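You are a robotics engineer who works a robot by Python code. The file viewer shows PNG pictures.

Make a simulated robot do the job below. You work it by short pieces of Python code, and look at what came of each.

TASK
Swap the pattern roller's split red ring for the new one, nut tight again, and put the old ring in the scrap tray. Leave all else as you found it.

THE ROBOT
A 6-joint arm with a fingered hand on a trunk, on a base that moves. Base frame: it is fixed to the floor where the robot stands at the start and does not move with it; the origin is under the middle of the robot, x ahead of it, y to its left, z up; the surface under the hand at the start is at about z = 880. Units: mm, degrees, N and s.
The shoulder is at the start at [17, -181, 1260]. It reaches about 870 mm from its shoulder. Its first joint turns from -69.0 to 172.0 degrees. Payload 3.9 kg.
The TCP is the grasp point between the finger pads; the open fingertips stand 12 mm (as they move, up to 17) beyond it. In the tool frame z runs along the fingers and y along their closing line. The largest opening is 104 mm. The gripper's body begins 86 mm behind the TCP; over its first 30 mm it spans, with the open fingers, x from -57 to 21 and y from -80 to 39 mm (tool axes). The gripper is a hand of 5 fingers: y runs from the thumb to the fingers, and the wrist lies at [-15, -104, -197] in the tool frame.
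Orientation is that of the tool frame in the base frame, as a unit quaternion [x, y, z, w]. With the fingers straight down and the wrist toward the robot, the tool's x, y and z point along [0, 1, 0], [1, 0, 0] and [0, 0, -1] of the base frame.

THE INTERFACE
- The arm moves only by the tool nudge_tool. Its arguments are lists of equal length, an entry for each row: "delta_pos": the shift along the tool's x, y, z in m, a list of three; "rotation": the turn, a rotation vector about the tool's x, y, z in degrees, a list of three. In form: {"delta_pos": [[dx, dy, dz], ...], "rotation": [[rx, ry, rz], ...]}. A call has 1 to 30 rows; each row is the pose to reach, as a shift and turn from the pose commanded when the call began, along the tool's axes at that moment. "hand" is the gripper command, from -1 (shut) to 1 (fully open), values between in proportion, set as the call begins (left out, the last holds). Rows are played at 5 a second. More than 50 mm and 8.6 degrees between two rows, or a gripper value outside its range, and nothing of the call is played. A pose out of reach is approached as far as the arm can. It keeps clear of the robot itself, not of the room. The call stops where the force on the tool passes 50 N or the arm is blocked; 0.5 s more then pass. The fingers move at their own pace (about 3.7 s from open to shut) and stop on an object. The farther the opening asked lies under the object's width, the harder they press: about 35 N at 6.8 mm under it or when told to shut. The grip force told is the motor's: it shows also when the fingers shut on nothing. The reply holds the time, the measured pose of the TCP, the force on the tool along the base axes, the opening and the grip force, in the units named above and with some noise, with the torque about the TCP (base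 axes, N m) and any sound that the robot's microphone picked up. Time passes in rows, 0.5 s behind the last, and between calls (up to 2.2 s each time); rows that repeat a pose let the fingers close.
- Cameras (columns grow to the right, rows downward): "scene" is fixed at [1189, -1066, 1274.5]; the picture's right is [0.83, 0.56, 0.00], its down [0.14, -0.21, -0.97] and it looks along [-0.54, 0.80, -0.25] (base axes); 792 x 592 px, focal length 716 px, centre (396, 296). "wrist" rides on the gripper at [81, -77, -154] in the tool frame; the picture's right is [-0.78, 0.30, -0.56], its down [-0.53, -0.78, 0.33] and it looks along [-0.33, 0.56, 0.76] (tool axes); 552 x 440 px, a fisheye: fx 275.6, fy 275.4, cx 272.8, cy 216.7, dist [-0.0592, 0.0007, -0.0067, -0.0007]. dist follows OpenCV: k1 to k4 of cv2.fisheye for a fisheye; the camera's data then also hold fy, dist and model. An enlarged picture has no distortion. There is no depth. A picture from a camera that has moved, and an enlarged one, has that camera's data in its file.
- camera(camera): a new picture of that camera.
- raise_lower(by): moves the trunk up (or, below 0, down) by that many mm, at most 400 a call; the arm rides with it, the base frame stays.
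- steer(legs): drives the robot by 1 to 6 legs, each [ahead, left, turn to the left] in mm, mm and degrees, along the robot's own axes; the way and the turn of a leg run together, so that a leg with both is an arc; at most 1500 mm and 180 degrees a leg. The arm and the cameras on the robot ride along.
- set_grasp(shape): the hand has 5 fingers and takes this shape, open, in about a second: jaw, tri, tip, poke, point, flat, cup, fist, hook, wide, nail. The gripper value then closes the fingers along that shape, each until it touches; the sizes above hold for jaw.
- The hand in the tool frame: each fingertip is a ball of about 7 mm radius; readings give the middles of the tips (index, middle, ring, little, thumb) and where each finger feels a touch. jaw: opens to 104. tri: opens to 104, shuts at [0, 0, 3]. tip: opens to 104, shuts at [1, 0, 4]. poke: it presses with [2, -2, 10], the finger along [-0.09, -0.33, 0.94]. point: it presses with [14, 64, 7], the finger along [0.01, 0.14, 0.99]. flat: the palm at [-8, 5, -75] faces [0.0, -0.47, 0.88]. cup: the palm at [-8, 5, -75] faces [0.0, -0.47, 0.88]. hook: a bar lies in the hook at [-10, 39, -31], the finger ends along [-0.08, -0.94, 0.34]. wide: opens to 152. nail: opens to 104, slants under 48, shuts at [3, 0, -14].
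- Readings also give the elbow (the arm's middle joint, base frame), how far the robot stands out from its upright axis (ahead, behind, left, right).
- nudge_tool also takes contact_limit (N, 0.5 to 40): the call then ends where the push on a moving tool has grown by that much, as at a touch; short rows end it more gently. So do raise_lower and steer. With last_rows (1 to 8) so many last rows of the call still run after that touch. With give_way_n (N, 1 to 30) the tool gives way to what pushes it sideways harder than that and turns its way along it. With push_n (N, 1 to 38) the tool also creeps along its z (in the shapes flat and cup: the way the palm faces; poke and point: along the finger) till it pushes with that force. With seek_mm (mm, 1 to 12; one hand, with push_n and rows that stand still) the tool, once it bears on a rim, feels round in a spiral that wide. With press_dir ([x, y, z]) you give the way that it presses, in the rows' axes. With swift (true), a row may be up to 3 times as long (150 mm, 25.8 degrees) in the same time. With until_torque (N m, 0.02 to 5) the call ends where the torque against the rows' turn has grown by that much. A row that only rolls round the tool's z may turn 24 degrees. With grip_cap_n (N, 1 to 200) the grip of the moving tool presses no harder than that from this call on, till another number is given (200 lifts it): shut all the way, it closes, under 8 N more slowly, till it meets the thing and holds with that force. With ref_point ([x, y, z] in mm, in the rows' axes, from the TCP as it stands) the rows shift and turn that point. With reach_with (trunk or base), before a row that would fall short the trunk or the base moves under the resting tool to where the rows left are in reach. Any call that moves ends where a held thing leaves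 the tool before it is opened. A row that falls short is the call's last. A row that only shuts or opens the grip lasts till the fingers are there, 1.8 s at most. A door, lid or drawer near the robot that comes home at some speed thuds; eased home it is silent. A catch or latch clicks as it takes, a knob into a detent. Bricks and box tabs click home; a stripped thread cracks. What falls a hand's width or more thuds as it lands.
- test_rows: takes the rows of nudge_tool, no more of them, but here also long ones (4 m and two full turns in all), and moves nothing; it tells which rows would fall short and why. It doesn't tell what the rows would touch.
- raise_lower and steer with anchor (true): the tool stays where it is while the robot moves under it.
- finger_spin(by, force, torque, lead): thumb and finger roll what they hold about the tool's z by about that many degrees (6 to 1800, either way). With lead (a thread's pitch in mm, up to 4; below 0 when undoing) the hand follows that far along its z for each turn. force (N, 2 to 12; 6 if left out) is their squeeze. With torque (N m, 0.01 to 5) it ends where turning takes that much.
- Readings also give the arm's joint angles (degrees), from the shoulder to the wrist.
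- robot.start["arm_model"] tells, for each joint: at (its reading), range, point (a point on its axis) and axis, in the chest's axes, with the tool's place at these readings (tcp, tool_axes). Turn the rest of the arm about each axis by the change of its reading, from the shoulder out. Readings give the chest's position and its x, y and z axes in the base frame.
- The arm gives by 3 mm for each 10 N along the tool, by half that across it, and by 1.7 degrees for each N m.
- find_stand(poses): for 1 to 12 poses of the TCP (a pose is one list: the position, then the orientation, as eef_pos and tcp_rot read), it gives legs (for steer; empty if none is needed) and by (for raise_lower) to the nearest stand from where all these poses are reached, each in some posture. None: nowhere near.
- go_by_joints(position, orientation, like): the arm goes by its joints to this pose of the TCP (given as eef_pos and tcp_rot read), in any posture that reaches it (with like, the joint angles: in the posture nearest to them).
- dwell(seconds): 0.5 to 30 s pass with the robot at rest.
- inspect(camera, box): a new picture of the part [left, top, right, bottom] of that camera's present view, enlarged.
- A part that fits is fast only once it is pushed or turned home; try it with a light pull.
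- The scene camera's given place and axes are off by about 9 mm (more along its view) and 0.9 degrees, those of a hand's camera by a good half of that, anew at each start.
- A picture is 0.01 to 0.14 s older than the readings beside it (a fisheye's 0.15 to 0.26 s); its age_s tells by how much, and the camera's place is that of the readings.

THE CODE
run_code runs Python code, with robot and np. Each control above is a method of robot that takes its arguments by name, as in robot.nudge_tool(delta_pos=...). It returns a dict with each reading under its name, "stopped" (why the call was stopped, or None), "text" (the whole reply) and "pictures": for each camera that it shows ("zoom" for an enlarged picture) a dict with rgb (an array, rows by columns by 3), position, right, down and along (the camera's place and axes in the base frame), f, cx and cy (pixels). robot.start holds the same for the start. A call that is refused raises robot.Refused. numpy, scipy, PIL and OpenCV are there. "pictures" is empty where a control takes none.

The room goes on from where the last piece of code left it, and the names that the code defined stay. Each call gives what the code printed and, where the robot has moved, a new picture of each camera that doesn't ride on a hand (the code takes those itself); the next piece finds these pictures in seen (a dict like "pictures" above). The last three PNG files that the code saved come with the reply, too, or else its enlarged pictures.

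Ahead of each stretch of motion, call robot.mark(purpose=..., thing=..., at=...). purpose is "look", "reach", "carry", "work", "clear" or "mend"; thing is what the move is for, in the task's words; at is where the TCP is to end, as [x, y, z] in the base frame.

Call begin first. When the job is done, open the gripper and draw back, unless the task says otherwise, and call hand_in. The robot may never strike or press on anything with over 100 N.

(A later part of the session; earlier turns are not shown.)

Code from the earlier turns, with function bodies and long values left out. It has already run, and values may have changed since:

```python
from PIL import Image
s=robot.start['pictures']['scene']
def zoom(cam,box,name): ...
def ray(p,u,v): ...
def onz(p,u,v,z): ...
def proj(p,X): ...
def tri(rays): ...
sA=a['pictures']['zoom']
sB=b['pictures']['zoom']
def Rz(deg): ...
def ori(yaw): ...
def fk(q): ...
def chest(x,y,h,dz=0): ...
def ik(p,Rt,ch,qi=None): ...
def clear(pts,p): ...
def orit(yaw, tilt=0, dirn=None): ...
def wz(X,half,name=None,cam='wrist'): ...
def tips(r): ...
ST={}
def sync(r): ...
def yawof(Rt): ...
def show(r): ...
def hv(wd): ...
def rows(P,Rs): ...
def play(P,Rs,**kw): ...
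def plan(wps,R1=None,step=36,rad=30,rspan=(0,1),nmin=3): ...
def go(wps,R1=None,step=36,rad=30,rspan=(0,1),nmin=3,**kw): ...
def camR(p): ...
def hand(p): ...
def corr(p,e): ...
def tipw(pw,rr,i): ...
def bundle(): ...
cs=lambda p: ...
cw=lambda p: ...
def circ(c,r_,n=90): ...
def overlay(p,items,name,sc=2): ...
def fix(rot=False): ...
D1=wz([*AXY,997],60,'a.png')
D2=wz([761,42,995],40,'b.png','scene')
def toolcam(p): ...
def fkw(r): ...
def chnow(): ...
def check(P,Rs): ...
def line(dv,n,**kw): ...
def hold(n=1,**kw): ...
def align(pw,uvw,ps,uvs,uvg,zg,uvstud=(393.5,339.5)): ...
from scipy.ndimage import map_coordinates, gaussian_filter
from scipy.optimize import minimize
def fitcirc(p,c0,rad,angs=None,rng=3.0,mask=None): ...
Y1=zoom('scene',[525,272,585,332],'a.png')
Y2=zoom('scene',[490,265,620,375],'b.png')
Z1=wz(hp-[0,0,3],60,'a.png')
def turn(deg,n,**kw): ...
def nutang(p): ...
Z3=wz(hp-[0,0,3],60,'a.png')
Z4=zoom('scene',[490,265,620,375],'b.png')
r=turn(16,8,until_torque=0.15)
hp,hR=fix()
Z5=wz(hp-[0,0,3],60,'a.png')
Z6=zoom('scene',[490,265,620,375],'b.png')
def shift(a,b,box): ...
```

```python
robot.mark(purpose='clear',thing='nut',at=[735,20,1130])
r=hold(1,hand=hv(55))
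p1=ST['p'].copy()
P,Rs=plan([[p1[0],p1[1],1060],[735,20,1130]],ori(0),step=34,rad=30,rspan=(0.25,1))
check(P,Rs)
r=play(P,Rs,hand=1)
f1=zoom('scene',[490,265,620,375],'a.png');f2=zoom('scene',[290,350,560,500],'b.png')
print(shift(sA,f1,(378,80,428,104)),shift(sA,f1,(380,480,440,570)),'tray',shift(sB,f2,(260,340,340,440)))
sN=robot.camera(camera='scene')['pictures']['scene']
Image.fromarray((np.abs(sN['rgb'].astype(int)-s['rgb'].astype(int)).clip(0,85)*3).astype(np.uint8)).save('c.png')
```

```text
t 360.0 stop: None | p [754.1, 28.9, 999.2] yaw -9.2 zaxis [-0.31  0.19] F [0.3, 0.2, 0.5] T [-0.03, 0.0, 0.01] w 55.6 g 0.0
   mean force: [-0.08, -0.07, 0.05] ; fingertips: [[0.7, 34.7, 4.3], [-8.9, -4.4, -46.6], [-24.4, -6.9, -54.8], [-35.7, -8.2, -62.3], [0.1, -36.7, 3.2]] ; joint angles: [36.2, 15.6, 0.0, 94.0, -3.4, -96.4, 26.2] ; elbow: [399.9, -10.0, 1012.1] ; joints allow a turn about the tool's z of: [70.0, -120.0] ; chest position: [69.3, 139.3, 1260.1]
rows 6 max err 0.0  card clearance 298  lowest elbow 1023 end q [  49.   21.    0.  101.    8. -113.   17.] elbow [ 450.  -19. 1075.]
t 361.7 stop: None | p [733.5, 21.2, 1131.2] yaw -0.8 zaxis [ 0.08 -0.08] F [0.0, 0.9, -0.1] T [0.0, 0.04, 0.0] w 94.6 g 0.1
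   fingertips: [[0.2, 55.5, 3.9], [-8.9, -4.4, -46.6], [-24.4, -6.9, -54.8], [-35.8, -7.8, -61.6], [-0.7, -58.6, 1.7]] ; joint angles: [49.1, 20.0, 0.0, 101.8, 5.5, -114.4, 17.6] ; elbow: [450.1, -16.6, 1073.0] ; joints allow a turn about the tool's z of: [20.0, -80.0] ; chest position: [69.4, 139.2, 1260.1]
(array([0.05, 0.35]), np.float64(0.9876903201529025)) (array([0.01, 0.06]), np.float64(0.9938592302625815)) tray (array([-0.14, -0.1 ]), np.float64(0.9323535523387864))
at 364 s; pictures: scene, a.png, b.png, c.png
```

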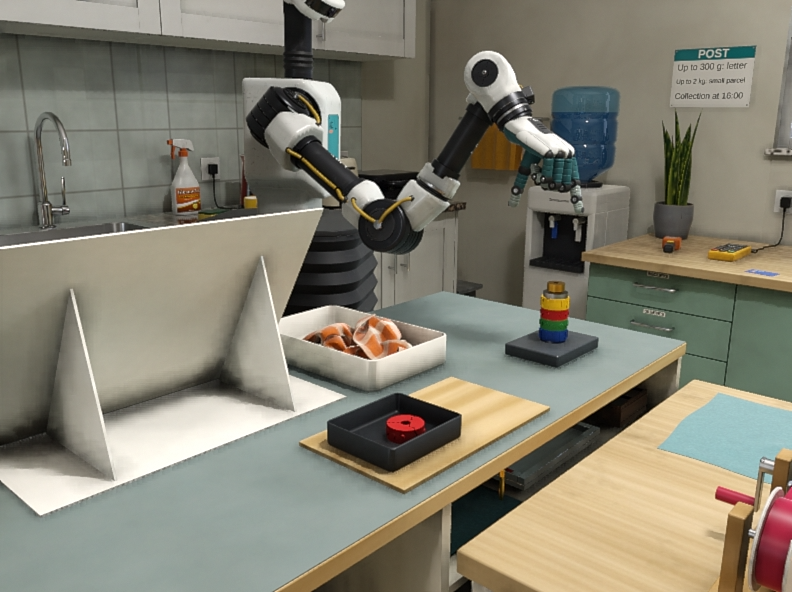

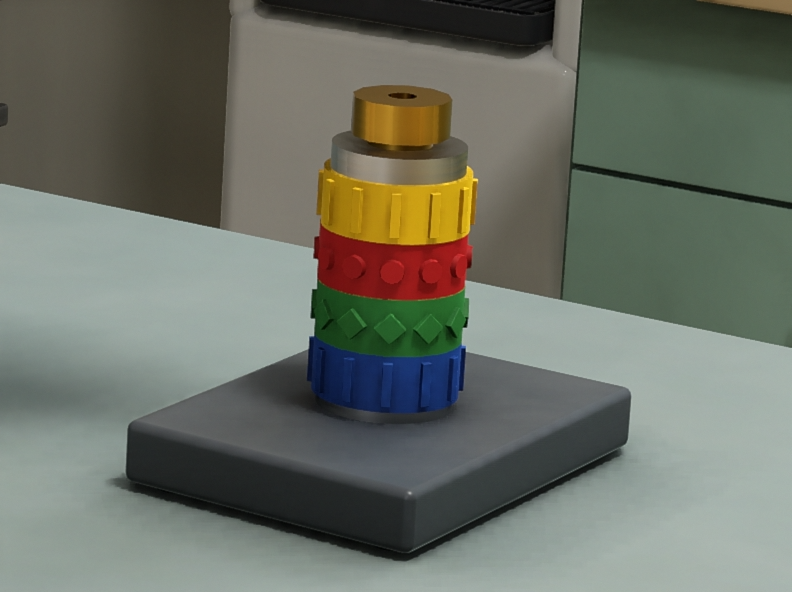

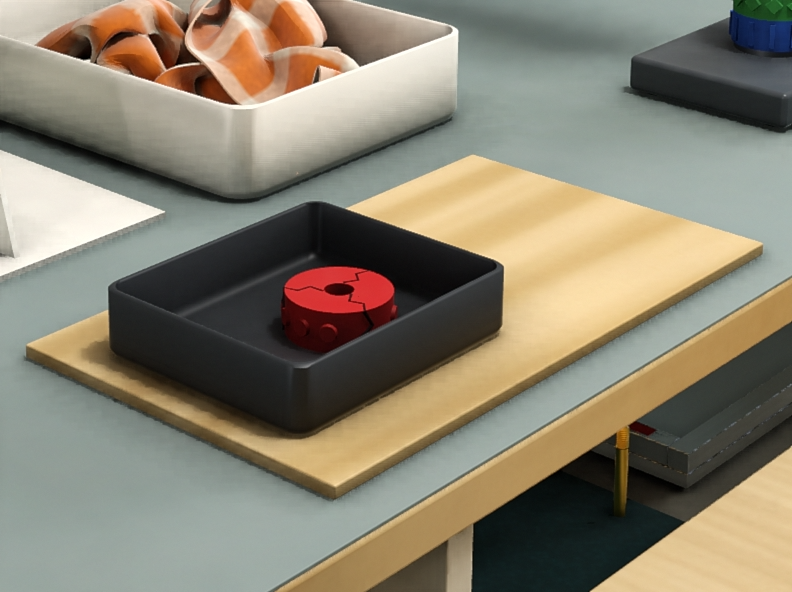

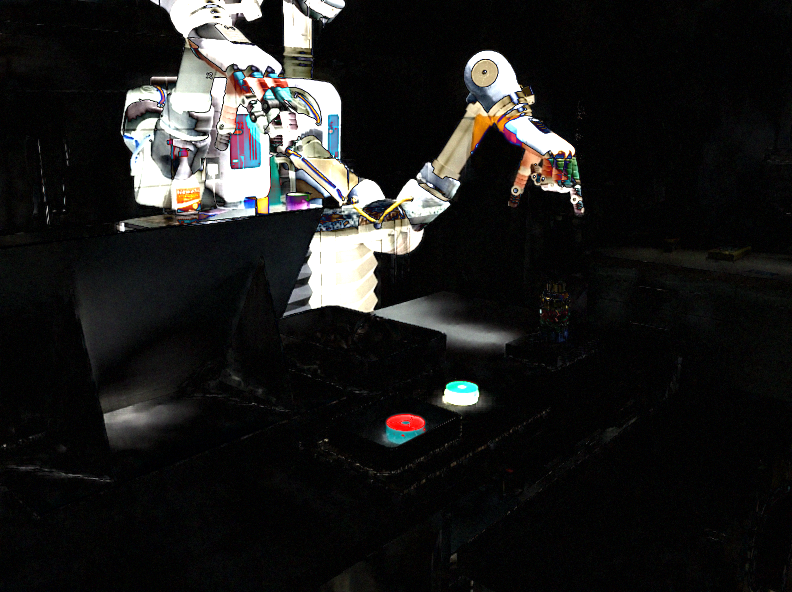

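```python
f3=wz([756.5,29.3,1001],30,'a.png')
print(nutang(f3))
f4=zoom('scene',[525,272,585,332],'b.png')
print(shift(Y1,f4,(365,80,455,120)))
f5=wz([761,42,995],40,None,'scene');print(shift(D2,f5,(360,280,430,312)))
```

```text
[ 0.55 -1.42 15.35  1.01]
(array([-0.12,  0.1 ]), np.float64(0.9799423343695143))
(array([0.11, 0.42]), np.float64(0.9882140576539081))
at 369 s; pictures: a.png, b.png
```

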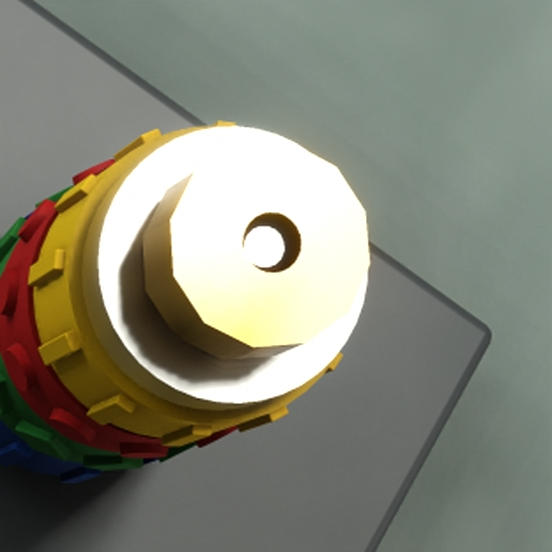

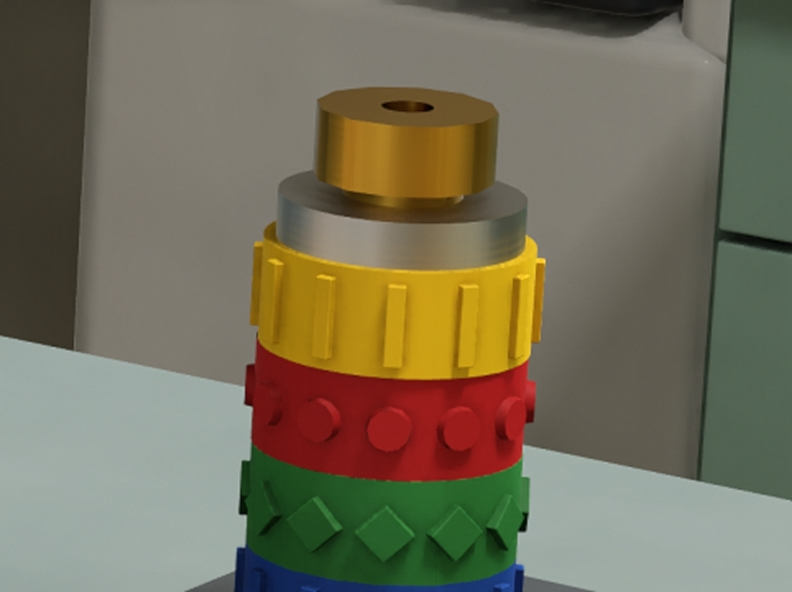

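Request:
hand_in()

```text
Handed in.
```

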